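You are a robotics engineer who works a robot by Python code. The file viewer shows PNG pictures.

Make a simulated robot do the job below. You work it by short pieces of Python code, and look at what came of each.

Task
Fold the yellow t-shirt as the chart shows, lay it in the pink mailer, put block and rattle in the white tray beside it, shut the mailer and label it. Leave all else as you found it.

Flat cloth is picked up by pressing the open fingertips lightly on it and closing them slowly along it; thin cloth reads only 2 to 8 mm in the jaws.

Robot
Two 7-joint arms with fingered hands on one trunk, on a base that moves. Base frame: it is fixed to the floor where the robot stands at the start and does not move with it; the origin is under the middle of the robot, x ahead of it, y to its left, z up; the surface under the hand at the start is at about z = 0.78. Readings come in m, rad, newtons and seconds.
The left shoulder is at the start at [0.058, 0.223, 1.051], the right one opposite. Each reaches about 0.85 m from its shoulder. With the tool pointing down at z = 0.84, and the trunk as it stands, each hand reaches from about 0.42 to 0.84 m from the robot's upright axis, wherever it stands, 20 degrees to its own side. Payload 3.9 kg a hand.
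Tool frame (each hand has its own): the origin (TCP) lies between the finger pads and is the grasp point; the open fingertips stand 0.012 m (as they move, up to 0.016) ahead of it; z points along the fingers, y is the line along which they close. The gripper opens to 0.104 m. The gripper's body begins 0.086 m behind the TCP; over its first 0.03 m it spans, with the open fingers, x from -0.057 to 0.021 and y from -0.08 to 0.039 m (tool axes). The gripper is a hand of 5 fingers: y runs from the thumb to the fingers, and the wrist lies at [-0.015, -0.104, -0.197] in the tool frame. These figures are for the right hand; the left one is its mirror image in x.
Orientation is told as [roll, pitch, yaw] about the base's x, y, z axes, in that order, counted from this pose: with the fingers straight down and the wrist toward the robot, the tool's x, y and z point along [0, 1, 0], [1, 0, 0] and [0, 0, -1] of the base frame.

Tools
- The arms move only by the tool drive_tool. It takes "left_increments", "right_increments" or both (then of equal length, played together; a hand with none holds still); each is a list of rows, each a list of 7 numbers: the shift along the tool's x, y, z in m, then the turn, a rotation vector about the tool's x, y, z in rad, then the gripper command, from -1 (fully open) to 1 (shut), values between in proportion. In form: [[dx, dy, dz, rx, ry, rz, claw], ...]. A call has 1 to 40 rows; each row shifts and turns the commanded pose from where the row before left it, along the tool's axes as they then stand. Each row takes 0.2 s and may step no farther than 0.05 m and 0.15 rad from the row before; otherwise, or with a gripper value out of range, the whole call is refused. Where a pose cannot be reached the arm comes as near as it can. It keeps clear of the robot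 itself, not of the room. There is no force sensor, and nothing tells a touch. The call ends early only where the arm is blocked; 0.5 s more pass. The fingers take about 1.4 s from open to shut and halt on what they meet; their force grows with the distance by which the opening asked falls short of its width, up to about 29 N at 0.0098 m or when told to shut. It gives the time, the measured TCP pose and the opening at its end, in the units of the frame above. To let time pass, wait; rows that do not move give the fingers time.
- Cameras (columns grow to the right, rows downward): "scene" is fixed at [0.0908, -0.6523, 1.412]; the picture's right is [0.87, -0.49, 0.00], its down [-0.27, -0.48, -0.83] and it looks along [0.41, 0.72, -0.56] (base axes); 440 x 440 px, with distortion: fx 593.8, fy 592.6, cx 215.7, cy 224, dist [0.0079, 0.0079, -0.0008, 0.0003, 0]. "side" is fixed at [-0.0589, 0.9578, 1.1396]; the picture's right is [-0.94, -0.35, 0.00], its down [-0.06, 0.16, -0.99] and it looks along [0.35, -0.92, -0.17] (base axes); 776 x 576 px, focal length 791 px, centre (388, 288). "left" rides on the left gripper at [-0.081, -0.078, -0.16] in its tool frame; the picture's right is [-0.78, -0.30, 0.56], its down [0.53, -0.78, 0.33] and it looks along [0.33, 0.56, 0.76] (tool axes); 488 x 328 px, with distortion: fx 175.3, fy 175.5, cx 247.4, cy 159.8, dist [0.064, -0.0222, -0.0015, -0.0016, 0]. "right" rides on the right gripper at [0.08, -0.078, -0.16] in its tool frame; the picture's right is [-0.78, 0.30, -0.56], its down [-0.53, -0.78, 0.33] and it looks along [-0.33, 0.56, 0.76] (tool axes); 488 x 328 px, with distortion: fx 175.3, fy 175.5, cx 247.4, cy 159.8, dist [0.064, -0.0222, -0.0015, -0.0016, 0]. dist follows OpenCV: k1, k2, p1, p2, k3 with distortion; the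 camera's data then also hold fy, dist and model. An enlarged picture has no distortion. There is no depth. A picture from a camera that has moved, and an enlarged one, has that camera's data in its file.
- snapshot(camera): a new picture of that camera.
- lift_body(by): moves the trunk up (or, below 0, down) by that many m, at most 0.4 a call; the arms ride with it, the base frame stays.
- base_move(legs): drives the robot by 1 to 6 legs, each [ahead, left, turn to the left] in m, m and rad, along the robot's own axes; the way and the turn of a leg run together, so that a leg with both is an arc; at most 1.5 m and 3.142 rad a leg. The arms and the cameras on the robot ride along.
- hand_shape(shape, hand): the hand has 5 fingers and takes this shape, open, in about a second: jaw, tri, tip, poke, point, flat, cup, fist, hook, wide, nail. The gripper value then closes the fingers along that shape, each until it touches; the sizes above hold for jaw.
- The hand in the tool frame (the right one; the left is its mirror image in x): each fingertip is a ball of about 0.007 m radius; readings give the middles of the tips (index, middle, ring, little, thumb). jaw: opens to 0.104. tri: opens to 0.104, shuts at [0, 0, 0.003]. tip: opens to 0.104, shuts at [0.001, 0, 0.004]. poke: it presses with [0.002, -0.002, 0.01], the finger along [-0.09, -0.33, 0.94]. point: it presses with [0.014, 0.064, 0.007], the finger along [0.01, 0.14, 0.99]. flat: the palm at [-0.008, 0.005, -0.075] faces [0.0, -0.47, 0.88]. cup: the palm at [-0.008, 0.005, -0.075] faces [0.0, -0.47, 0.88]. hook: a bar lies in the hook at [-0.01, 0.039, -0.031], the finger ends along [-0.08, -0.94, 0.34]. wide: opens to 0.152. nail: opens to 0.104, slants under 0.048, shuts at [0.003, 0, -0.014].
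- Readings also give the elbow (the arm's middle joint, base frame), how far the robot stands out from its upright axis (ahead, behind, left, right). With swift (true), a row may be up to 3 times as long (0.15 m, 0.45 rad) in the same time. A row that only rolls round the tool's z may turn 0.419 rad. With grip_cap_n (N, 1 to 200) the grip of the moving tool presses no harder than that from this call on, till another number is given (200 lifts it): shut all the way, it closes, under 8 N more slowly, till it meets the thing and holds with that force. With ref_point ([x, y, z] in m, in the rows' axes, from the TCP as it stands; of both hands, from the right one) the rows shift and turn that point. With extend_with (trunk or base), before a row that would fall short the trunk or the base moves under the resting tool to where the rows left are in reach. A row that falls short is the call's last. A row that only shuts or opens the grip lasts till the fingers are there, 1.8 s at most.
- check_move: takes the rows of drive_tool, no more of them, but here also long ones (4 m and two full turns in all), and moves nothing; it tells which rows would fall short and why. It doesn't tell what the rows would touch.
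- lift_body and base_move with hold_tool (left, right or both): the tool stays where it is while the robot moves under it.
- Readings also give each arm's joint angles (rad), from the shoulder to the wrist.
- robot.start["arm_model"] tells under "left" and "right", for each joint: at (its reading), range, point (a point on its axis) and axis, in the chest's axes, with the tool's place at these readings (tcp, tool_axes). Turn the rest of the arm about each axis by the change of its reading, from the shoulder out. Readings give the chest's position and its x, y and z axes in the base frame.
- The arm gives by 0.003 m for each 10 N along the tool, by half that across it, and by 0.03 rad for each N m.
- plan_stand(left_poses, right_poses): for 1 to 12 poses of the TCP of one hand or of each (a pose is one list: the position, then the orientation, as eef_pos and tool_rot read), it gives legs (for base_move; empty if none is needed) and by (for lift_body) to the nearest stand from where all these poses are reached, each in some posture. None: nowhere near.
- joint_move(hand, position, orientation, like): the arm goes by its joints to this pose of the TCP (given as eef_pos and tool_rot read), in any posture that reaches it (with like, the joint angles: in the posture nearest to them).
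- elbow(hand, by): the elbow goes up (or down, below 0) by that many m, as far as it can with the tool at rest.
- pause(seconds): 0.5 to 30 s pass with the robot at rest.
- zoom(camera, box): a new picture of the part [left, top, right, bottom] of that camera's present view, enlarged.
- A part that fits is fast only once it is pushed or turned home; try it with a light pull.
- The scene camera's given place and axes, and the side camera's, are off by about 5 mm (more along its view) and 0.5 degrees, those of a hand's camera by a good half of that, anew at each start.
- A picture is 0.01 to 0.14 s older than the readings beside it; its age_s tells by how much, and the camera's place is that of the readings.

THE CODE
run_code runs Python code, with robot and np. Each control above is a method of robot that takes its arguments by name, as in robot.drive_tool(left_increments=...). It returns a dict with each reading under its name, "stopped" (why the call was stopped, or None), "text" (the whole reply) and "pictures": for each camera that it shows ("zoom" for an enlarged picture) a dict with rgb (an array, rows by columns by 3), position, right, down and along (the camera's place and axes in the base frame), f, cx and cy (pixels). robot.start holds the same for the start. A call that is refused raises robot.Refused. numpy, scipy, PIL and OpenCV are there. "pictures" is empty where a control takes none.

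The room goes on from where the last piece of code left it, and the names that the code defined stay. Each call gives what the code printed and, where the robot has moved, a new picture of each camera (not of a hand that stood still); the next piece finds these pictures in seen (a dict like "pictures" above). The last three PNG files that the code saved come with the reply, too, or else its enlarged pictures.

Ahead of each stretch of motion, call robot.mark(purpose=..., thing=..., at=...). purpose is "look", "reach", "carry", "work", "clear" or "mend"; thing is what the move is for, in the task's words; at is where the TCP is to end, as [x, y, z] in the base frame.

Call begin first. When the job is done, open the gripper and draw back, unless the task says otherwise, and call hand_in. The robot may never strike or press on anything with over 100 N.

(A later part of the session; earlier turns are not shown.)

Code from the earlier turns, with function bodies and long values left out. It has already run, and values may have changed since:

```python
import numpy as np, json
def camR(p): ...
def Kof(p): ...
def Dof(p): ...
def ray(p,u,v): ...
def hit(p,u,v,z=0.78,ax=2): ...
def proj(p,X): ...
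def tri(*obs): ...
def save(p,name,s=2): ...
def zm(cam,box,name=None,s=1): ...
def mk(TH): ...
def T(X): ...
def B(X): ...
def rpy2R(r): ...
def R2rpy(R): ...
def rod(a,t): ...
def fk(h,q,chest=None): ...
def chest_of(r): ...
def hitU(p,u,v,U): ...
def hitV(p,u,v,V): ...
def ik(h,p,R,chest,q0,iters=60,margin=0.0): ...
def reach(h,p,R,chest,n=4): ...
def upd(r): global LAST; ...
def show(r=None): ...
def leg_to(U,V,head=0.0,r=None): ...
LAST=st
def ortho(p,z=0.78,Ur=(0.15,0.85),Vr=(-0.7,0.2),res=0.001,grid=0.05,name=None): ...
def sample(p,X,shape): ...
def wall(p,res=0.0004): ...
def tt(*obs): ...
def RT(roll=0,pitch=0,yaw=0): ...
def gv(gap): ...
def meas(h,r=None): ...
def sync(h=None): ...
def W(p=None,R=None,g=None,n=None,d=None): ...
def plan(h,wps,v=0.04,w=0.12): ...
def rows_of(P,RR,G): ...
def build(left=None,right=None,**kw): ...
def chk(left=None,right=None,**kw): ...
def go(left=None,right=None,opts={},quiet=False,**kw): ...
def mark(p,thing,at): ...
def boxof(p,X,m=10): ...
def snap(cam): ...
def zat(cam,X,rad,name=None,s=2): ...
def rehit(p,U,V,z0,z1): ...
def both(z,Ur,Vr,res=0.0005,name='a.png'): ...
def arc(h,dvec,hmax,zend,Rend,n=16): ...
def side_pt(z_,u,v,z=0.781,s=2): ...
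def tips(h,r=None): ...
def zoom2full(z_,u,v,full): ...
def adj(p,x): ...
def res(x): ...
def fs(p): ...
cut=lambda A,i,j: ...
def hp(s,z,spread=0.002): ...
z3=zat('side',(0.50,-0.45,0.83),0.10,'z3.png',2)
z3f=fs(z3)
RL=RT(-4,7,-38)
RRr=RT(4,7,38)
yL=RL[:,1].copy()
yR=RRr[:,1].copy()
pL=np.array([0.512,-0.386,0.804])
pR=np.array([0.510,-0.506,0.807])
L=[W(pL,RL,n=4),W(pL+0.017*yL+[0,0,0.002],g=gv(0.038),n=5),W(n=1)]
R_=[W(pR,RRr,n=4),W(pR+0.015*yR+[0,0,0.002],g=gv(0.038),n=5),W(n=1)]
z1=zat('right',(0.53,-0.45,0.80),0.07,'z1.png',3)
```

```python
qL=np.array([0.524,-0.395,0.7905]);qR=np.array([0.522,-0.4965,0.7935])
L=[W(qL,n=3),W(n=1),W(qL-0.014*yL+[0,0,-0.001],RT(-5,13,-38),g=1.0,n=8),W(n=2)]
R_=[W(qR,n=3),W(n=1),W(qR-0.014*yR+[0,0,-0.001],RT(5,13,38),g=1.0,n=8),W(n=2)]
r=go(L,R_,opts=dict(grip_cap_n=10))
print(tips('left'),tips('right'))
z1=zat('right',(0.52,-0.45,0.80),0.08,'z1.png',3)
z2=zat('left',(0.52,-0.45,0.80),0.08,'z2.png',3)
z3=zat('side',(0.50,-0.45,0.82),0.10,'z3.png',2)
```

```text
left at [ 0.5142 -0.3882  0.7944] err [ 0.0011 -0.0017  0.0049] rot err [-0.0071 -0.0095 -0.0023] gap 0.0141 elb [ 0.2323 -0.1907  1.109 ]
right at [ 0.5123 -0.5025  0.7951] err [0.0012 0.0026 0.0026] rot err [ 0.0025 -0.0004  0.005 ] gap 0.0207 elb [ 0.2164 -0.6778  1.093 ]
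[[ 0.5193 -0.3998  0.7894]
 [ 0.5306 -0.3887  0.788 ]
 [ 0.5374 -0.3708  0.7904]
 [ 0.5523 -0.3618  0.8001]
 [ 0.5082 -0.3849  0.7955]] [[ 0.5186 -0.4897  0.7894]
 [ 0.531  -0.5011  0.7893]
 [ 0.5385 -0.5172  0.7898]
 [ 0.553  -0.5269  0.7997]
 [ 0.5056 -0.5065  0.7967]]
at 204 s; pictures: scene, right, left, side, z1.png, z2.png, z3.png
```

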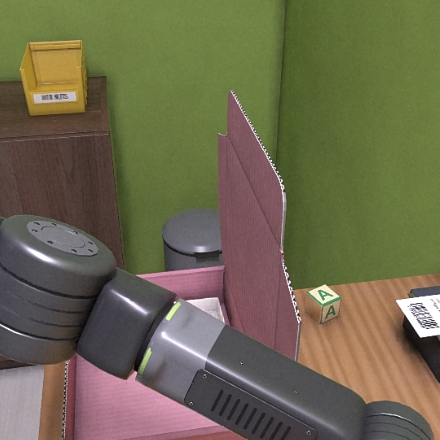

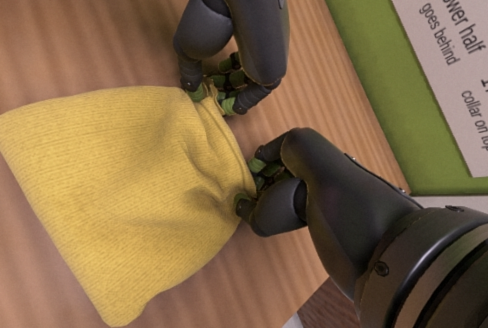

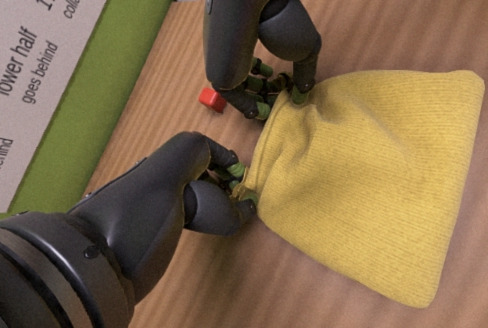

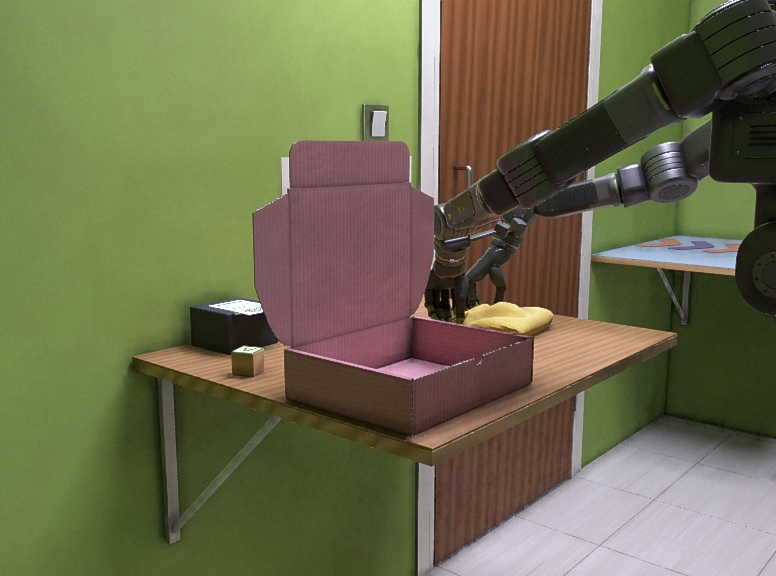

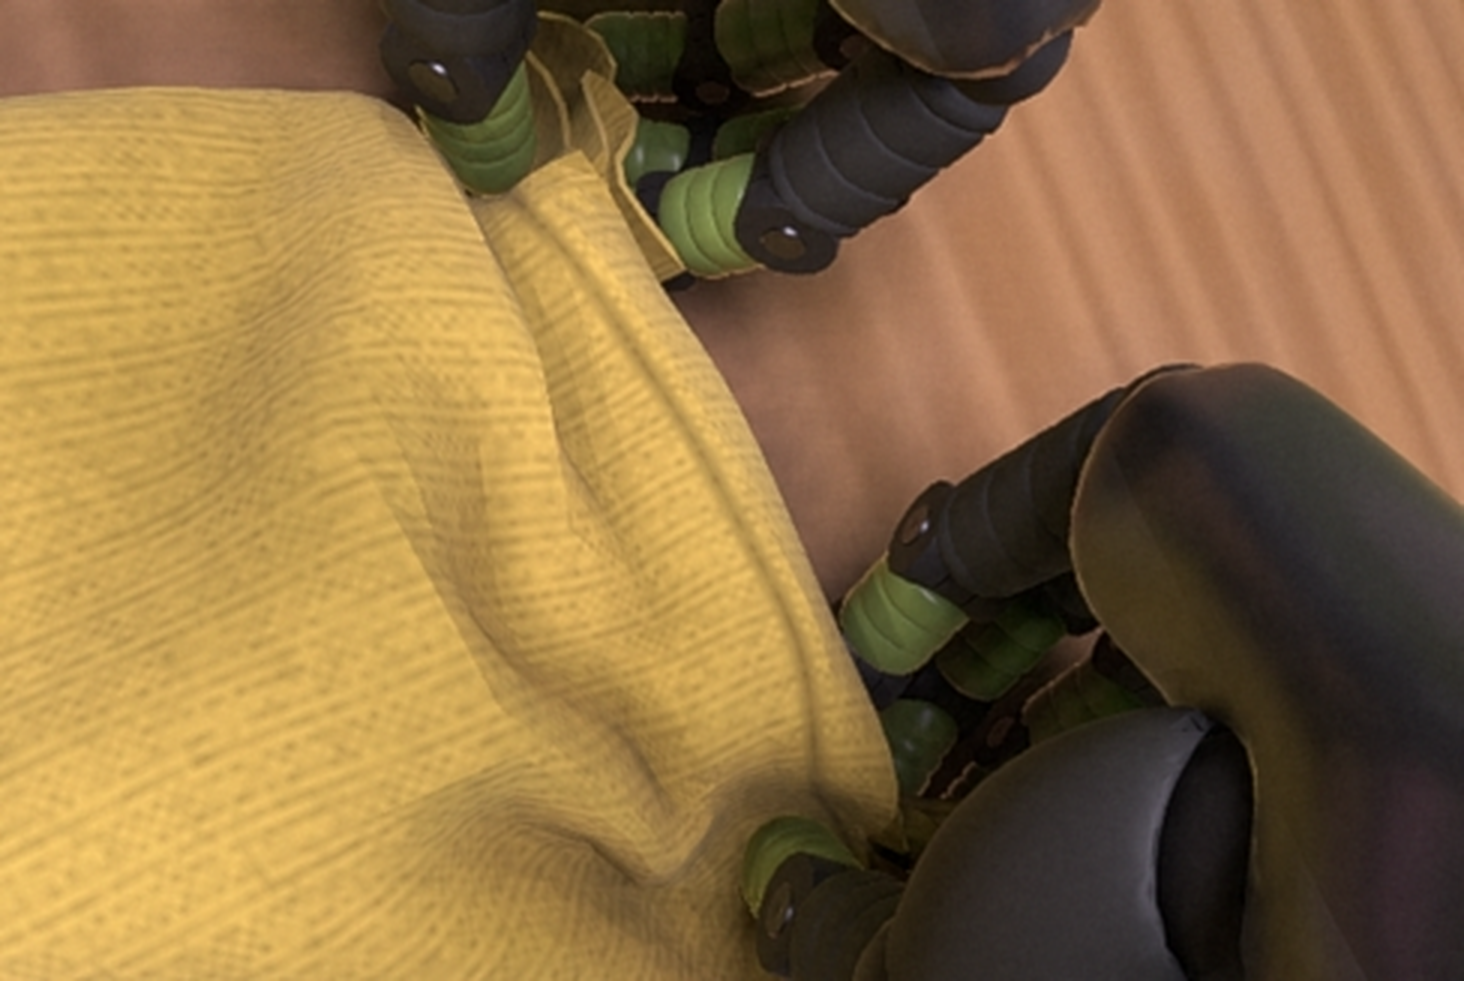

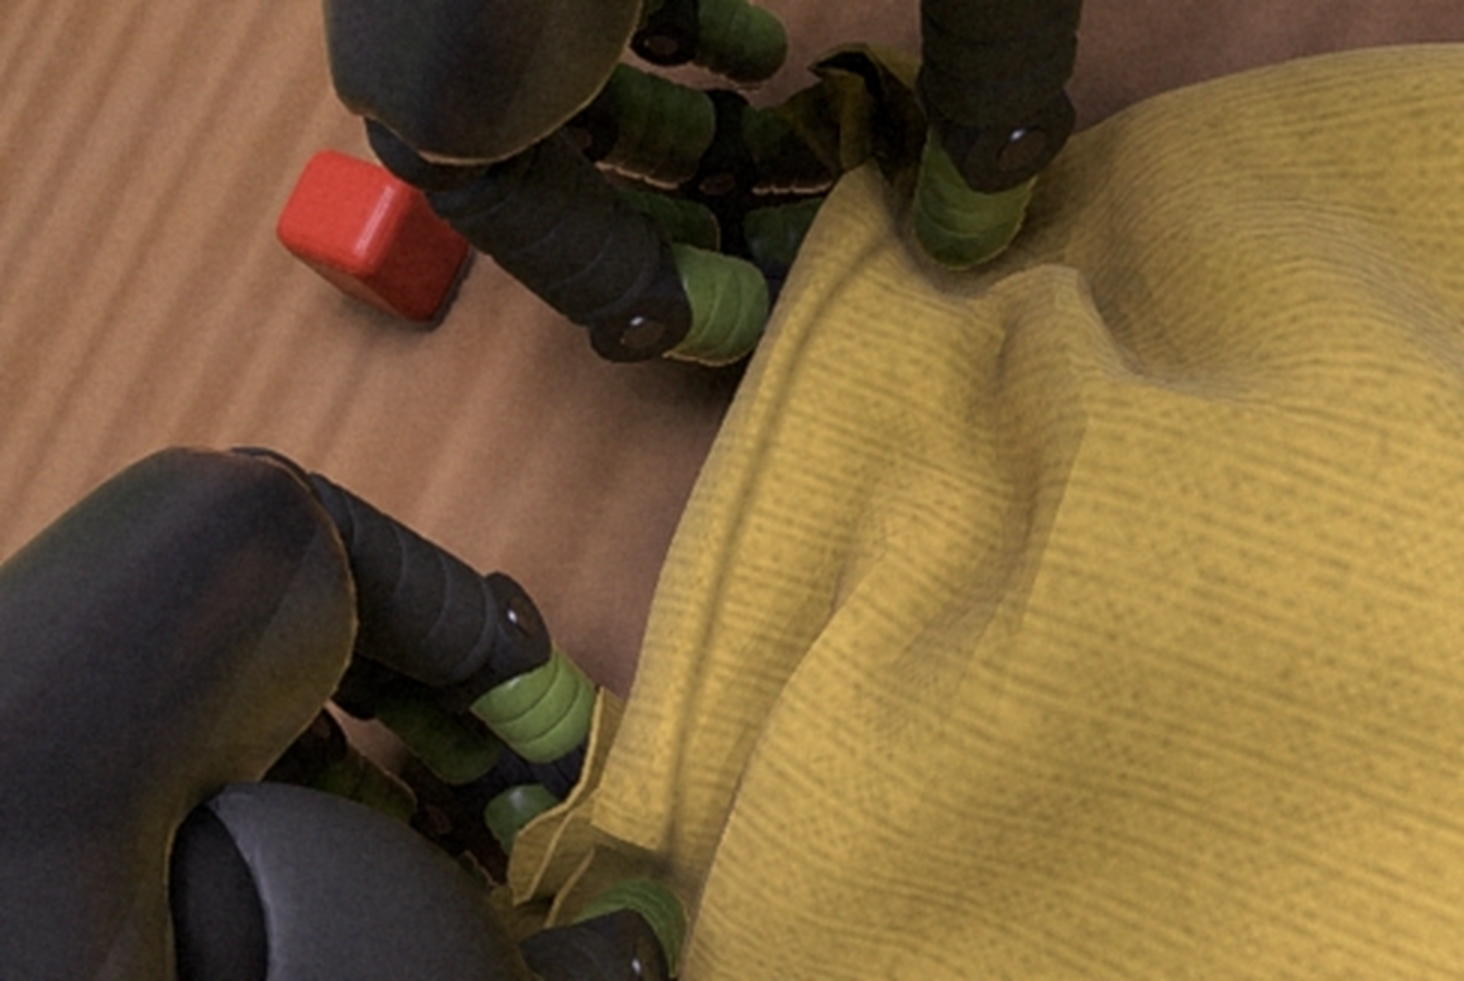

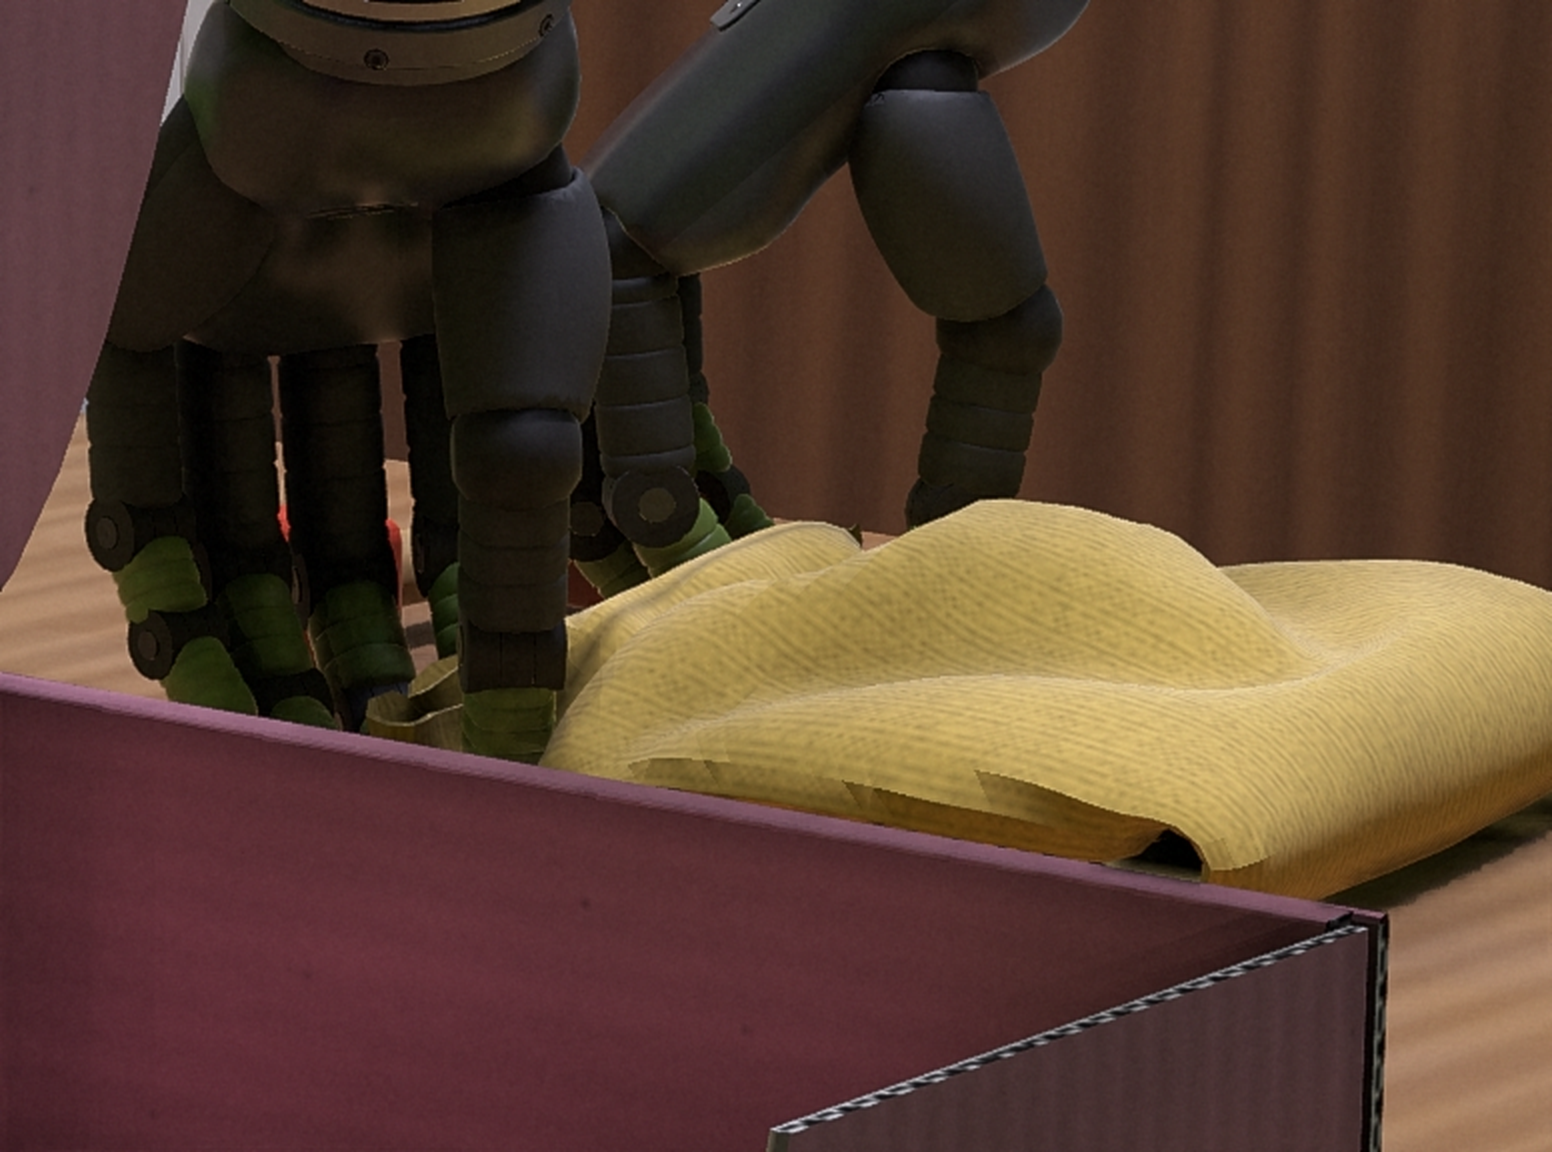

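```python
mark('carry','yellow t-shirt, to the pink mailer',(0.365,-0.459,1.065))
r=go([W((0.512,-0.387,0.80),n=2),W((0.50,-0.386,0.855),RT(-4,4,-37),n=4)],[W((0.511,-0.504,0.803),n=2),W((0.499,-0.504,0.857),RT(4,4,37),n=4)])
print(np.array(LAST['left_fingertips']),np.array(LAST['right_fingertips']))
z1=zat('right',(0.50,-0.45,0.84),0.08,'z1.png',3)
z2=zat('left',(0.50,-0.45,0.84),0.08,'z2.png',3)
z3=zat('side',(0.48,-0.45,0.83),0.10,'z3.png',2)
```

```text
left at [ 0.4998 -0.385   0.857 ] err [-0.0002  0.001   0.002 ] rot err [ 0.0028 -0.0043  0.005 ] gap 0.007 elb [ 0.2298 -0.098   1.119 ]
right at [ 0.4984 -0.5029  0.8566] err [-0.0006  0.0011 -0.0004] rot err [-0.01    0.0102 -0.0001] gap 0.0148 elb [ 0.1946 -0.7472  1.101 ]
[[-0.006   0.0096  0.0046]
 [ 0.0108  0.0108  0.0037]
 [ 0.028   0.0059 -0.0003]
 [ 0.0436  0.0081 -0.0125]
 [-0.0002 -0.0069  0.001 ]] [[ 0.0058  0.012   0.0033]
 [-0.0099  0.0132  0.0021]
 [-0.0271  0.0104 -0.0002]
 [-0.0429  0.0122 -0.0123]
 [ 0.0006 -0.0071  0.0005]]
at 207 s; pictures: scene, right, left, side, z1.png, z2.png, z3.png
```

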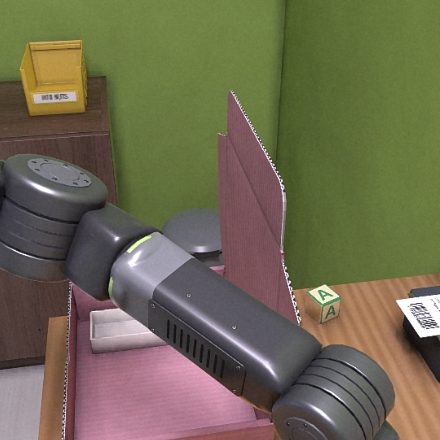

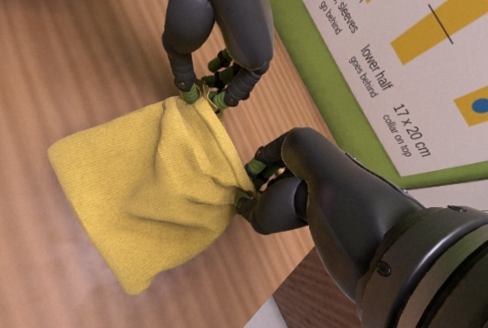

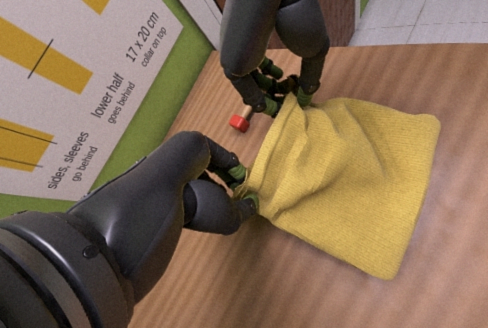

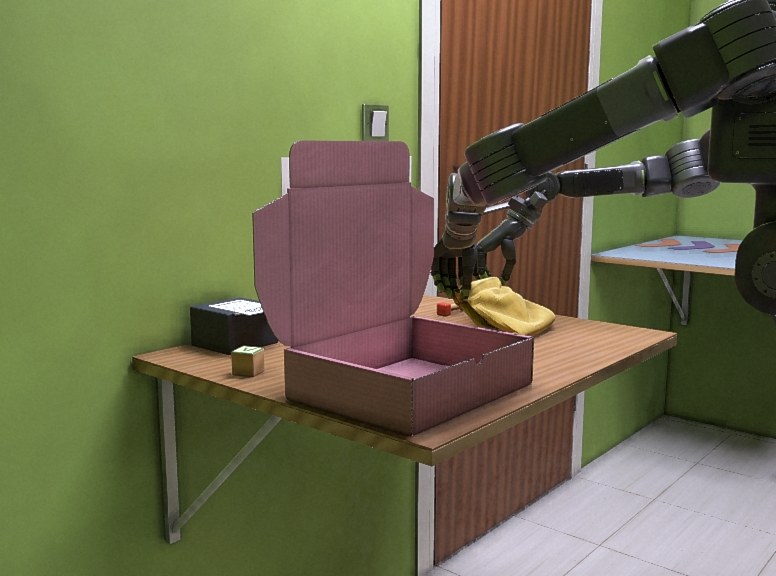

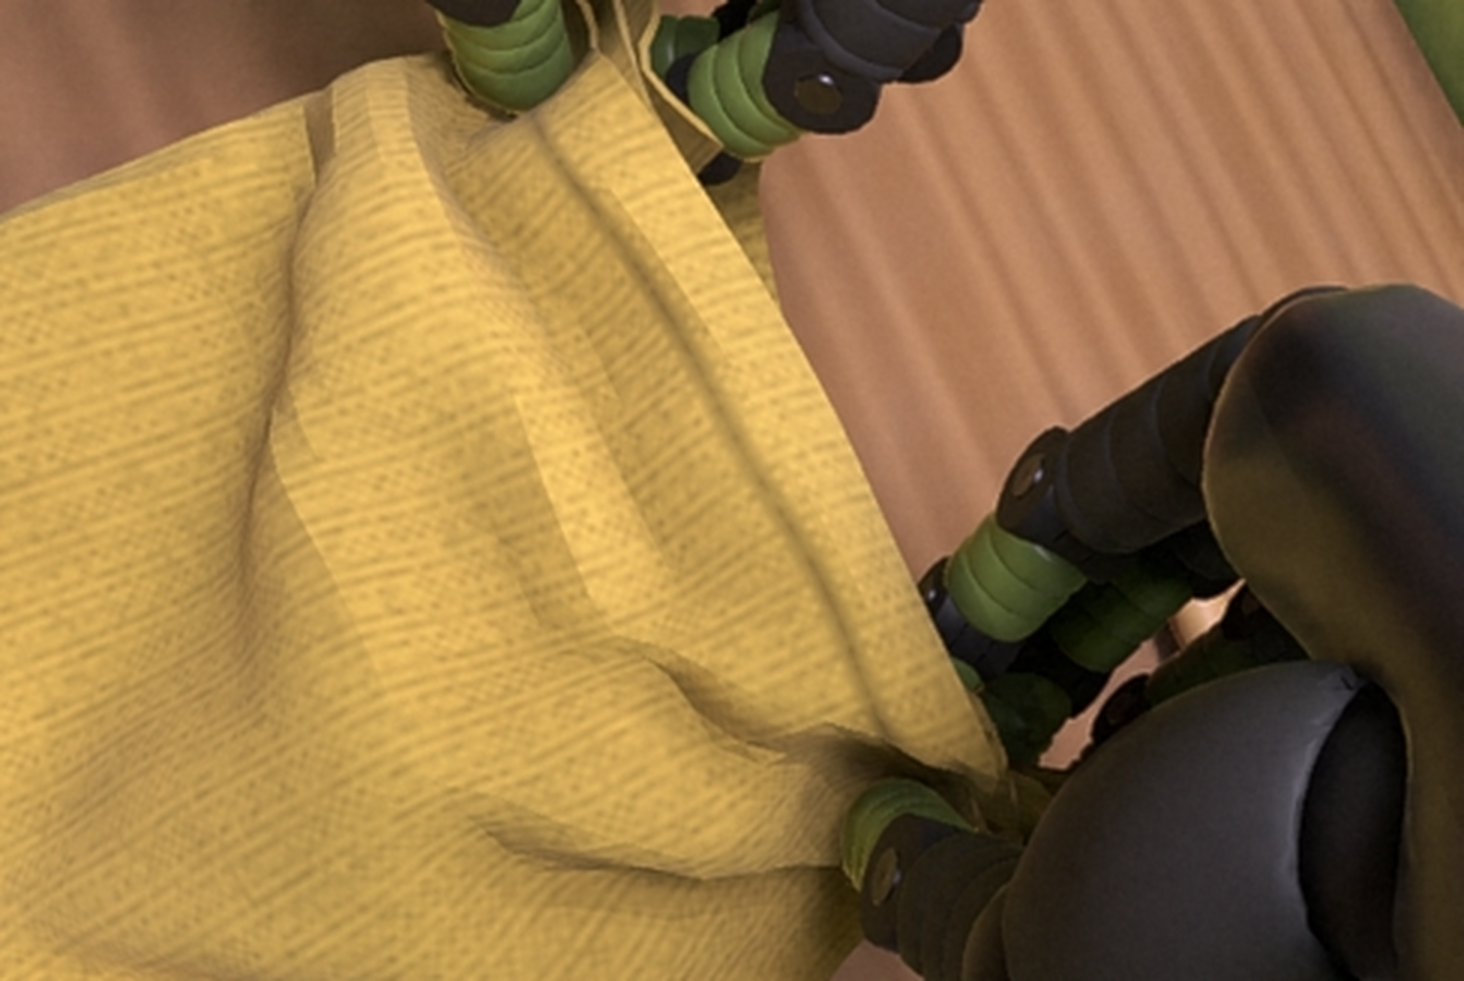

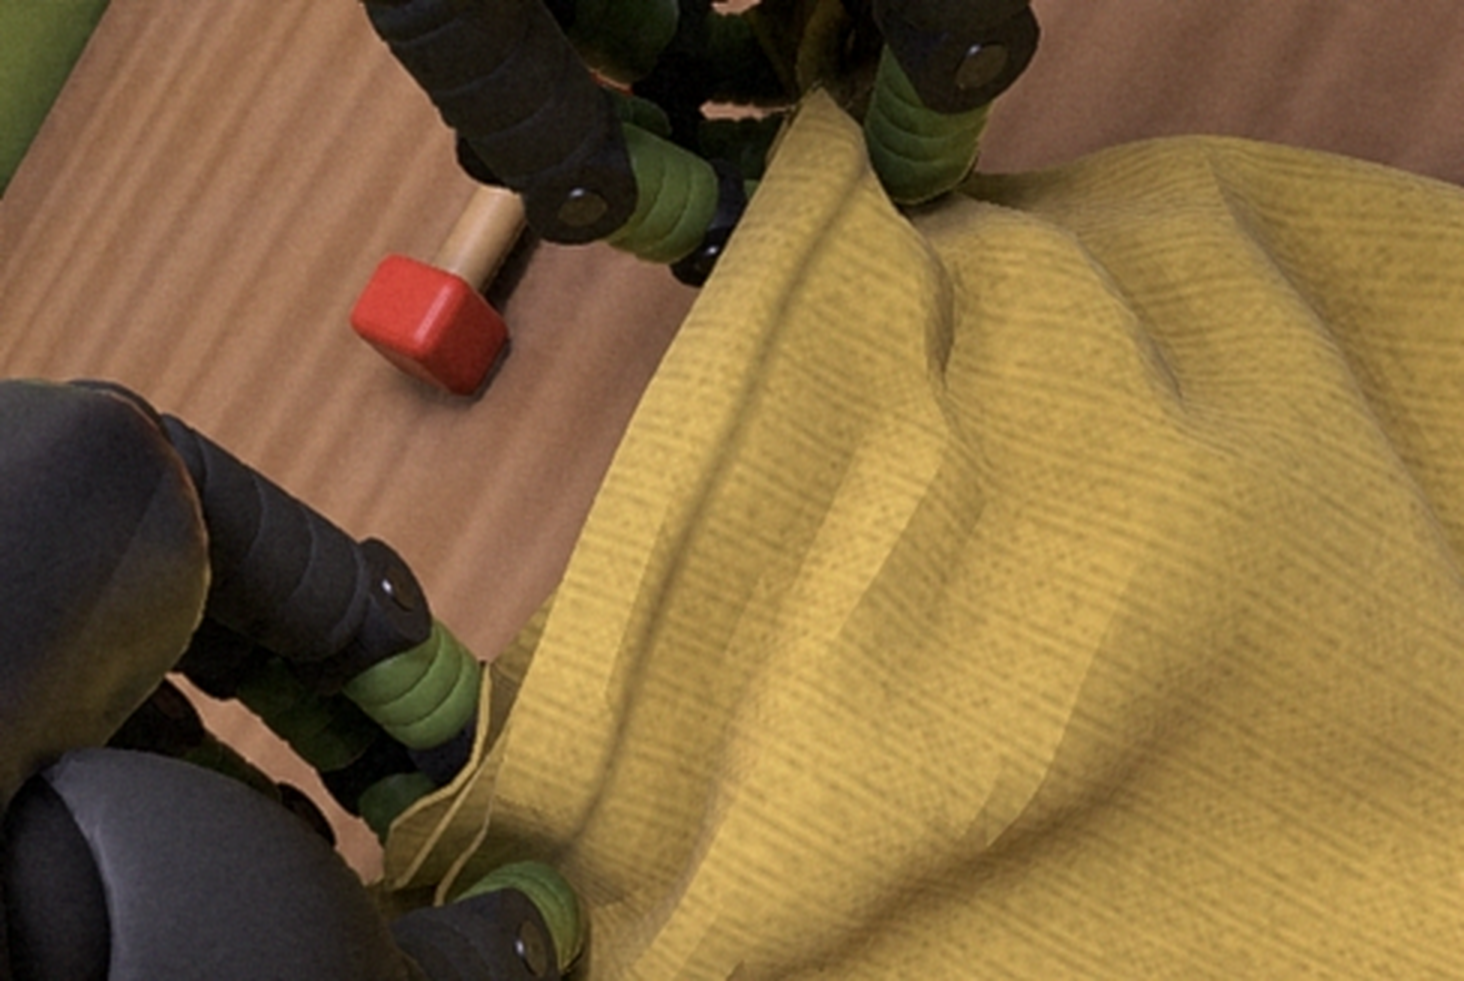

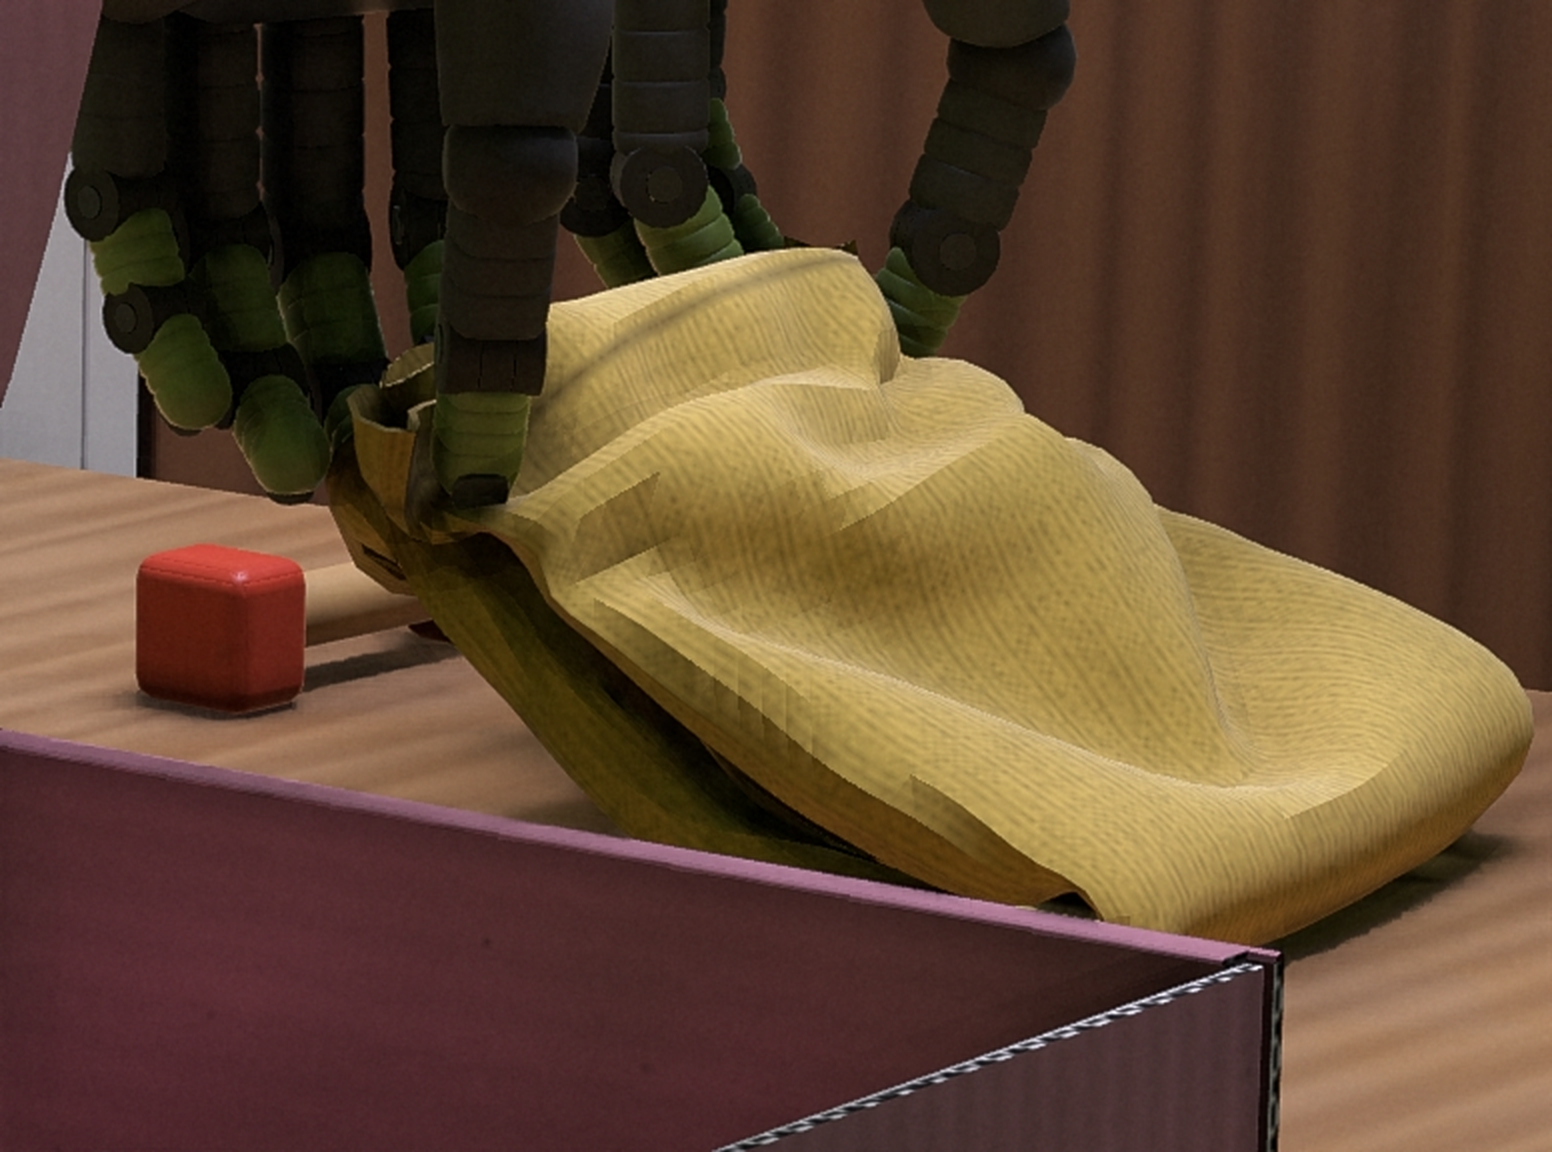

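```python
L=[W((0.455,-0.383,0.925),RT(-3,-3,-36),n=4),W((0.395,-0.37,1.0),RT(-2,-9,-36),n=4),W((0.365,-0.345,1.055),RT(-2,-12,-36),n=5)]
R_=[W((0.454,-0.501,0.926),RT(3,-3,36),n=4),W((0.394,-0.488,1.002),RT(2,-9,36),n=4),W((0.365,-0.463,1.057),RT(2,-12,36),n=5)]
r=go(L,R_)
z3=zat('side',(0.37,-0.40,0.96),0.15,'z3.png',2)
z4=zat('scene',(0.37,-0.30,0.96),0.2,'z4.png',2)
```

```text
left at [ 0.3639 -0.3439  1.0568] err [-0.0011  0.0011  0.0018] rot err [0.0051 0.0005 0.0047] gap 0.007 elb [0.178  0.0428 1.172 ]
right at [ 0.3648 -0.461   1.057 ] err [-0.0002  0.002   0.    ] rot err [-0.0096  0.0084 -0.0003] gap 0.0092 elb [ 0.1564 -0.8301  1.138 ]
at 212 s; pictures: scene, right, left, side, z3.png, z4.png
```

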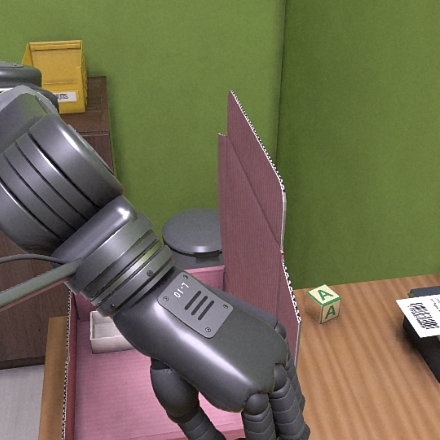

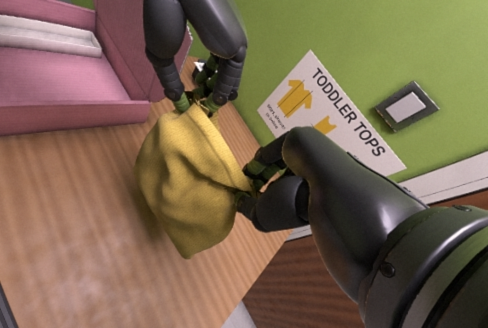

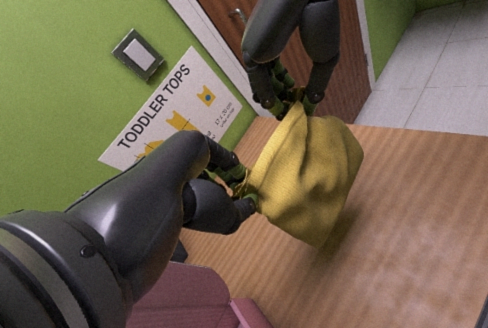

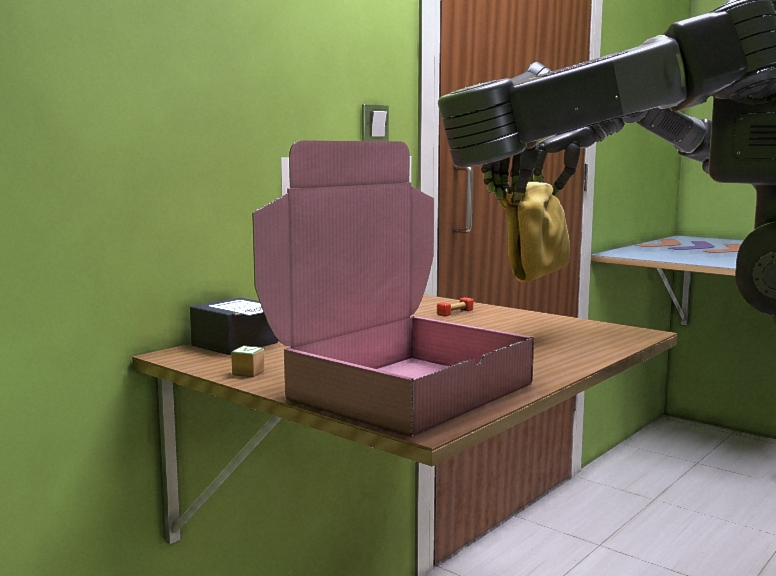

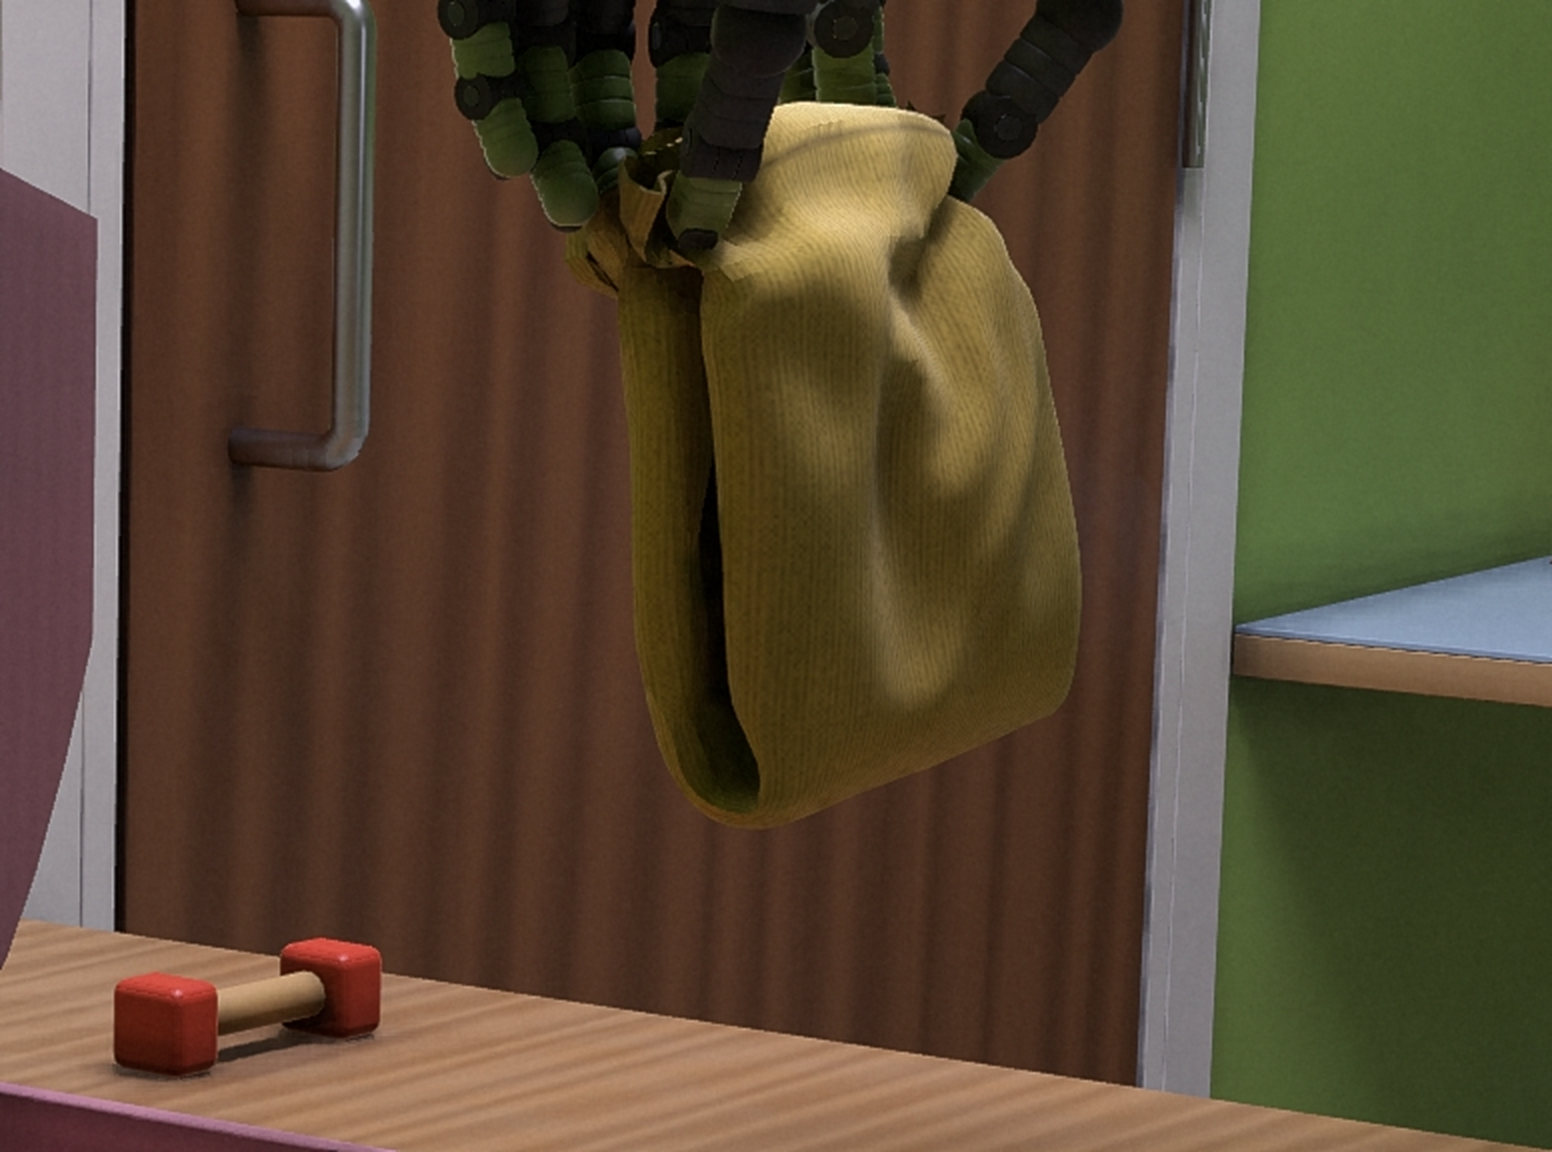

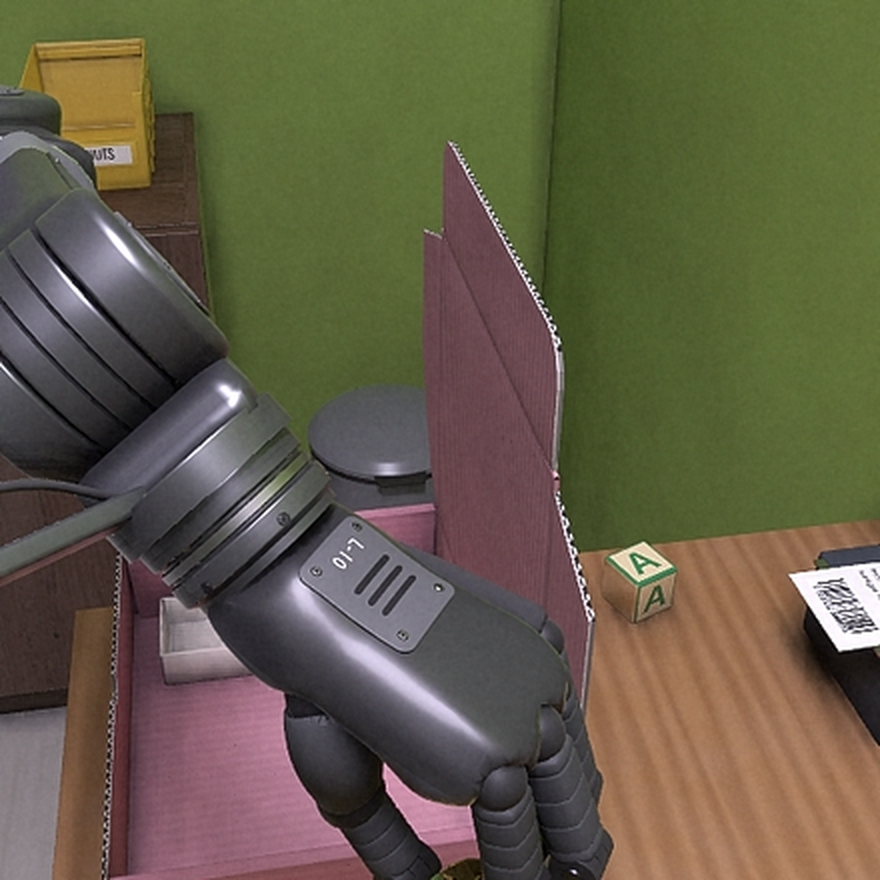

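```python
zr_box=zat('right',(0.33,-0.03,0.83),0.2,'z1.png',3)
mark('carry','yellow t-shirt, to the pink mailer',(0.365,-0.107,1.057))
r=upd(robot.base_move(legs=[leg_to(-0.068,-0.034)]));sync();show()
both(0.783,(0.15,0.50),(-0.22,0.18),0.00045,'a.png')
z3=zat('scene',(0.33,-0.03,0.90),0.22,'z3.png',2)
```

```text
left T [0.3645 0.0018 1.0566] rot [-0.033 -0.208 -0.969] gap 0.007 elb [0.178  0.3883 1.172 ] q [1.185, 0.756, -1.244, 2.182, 0.799, -1.124, 0.82]
right T [ 0.3654 -0.1154  1.0563] rot [ 0.031 -0.197  0.284] gap 0.0092 elb [ 0.1568 -0.4856  1.138 ] q [1.009, 0.771, -1.026, 2.189, 0.838, -1.189, 0.656]
base T [-0.0665 -0.0443] 0.14754762701276417 chest [-0.0956 -0.0451  1.2605] trunk [-0.375, 0.017] t 218.6
at 220 s; pictures: scene, right, left, side, z1.png, a.png, z3.png
```

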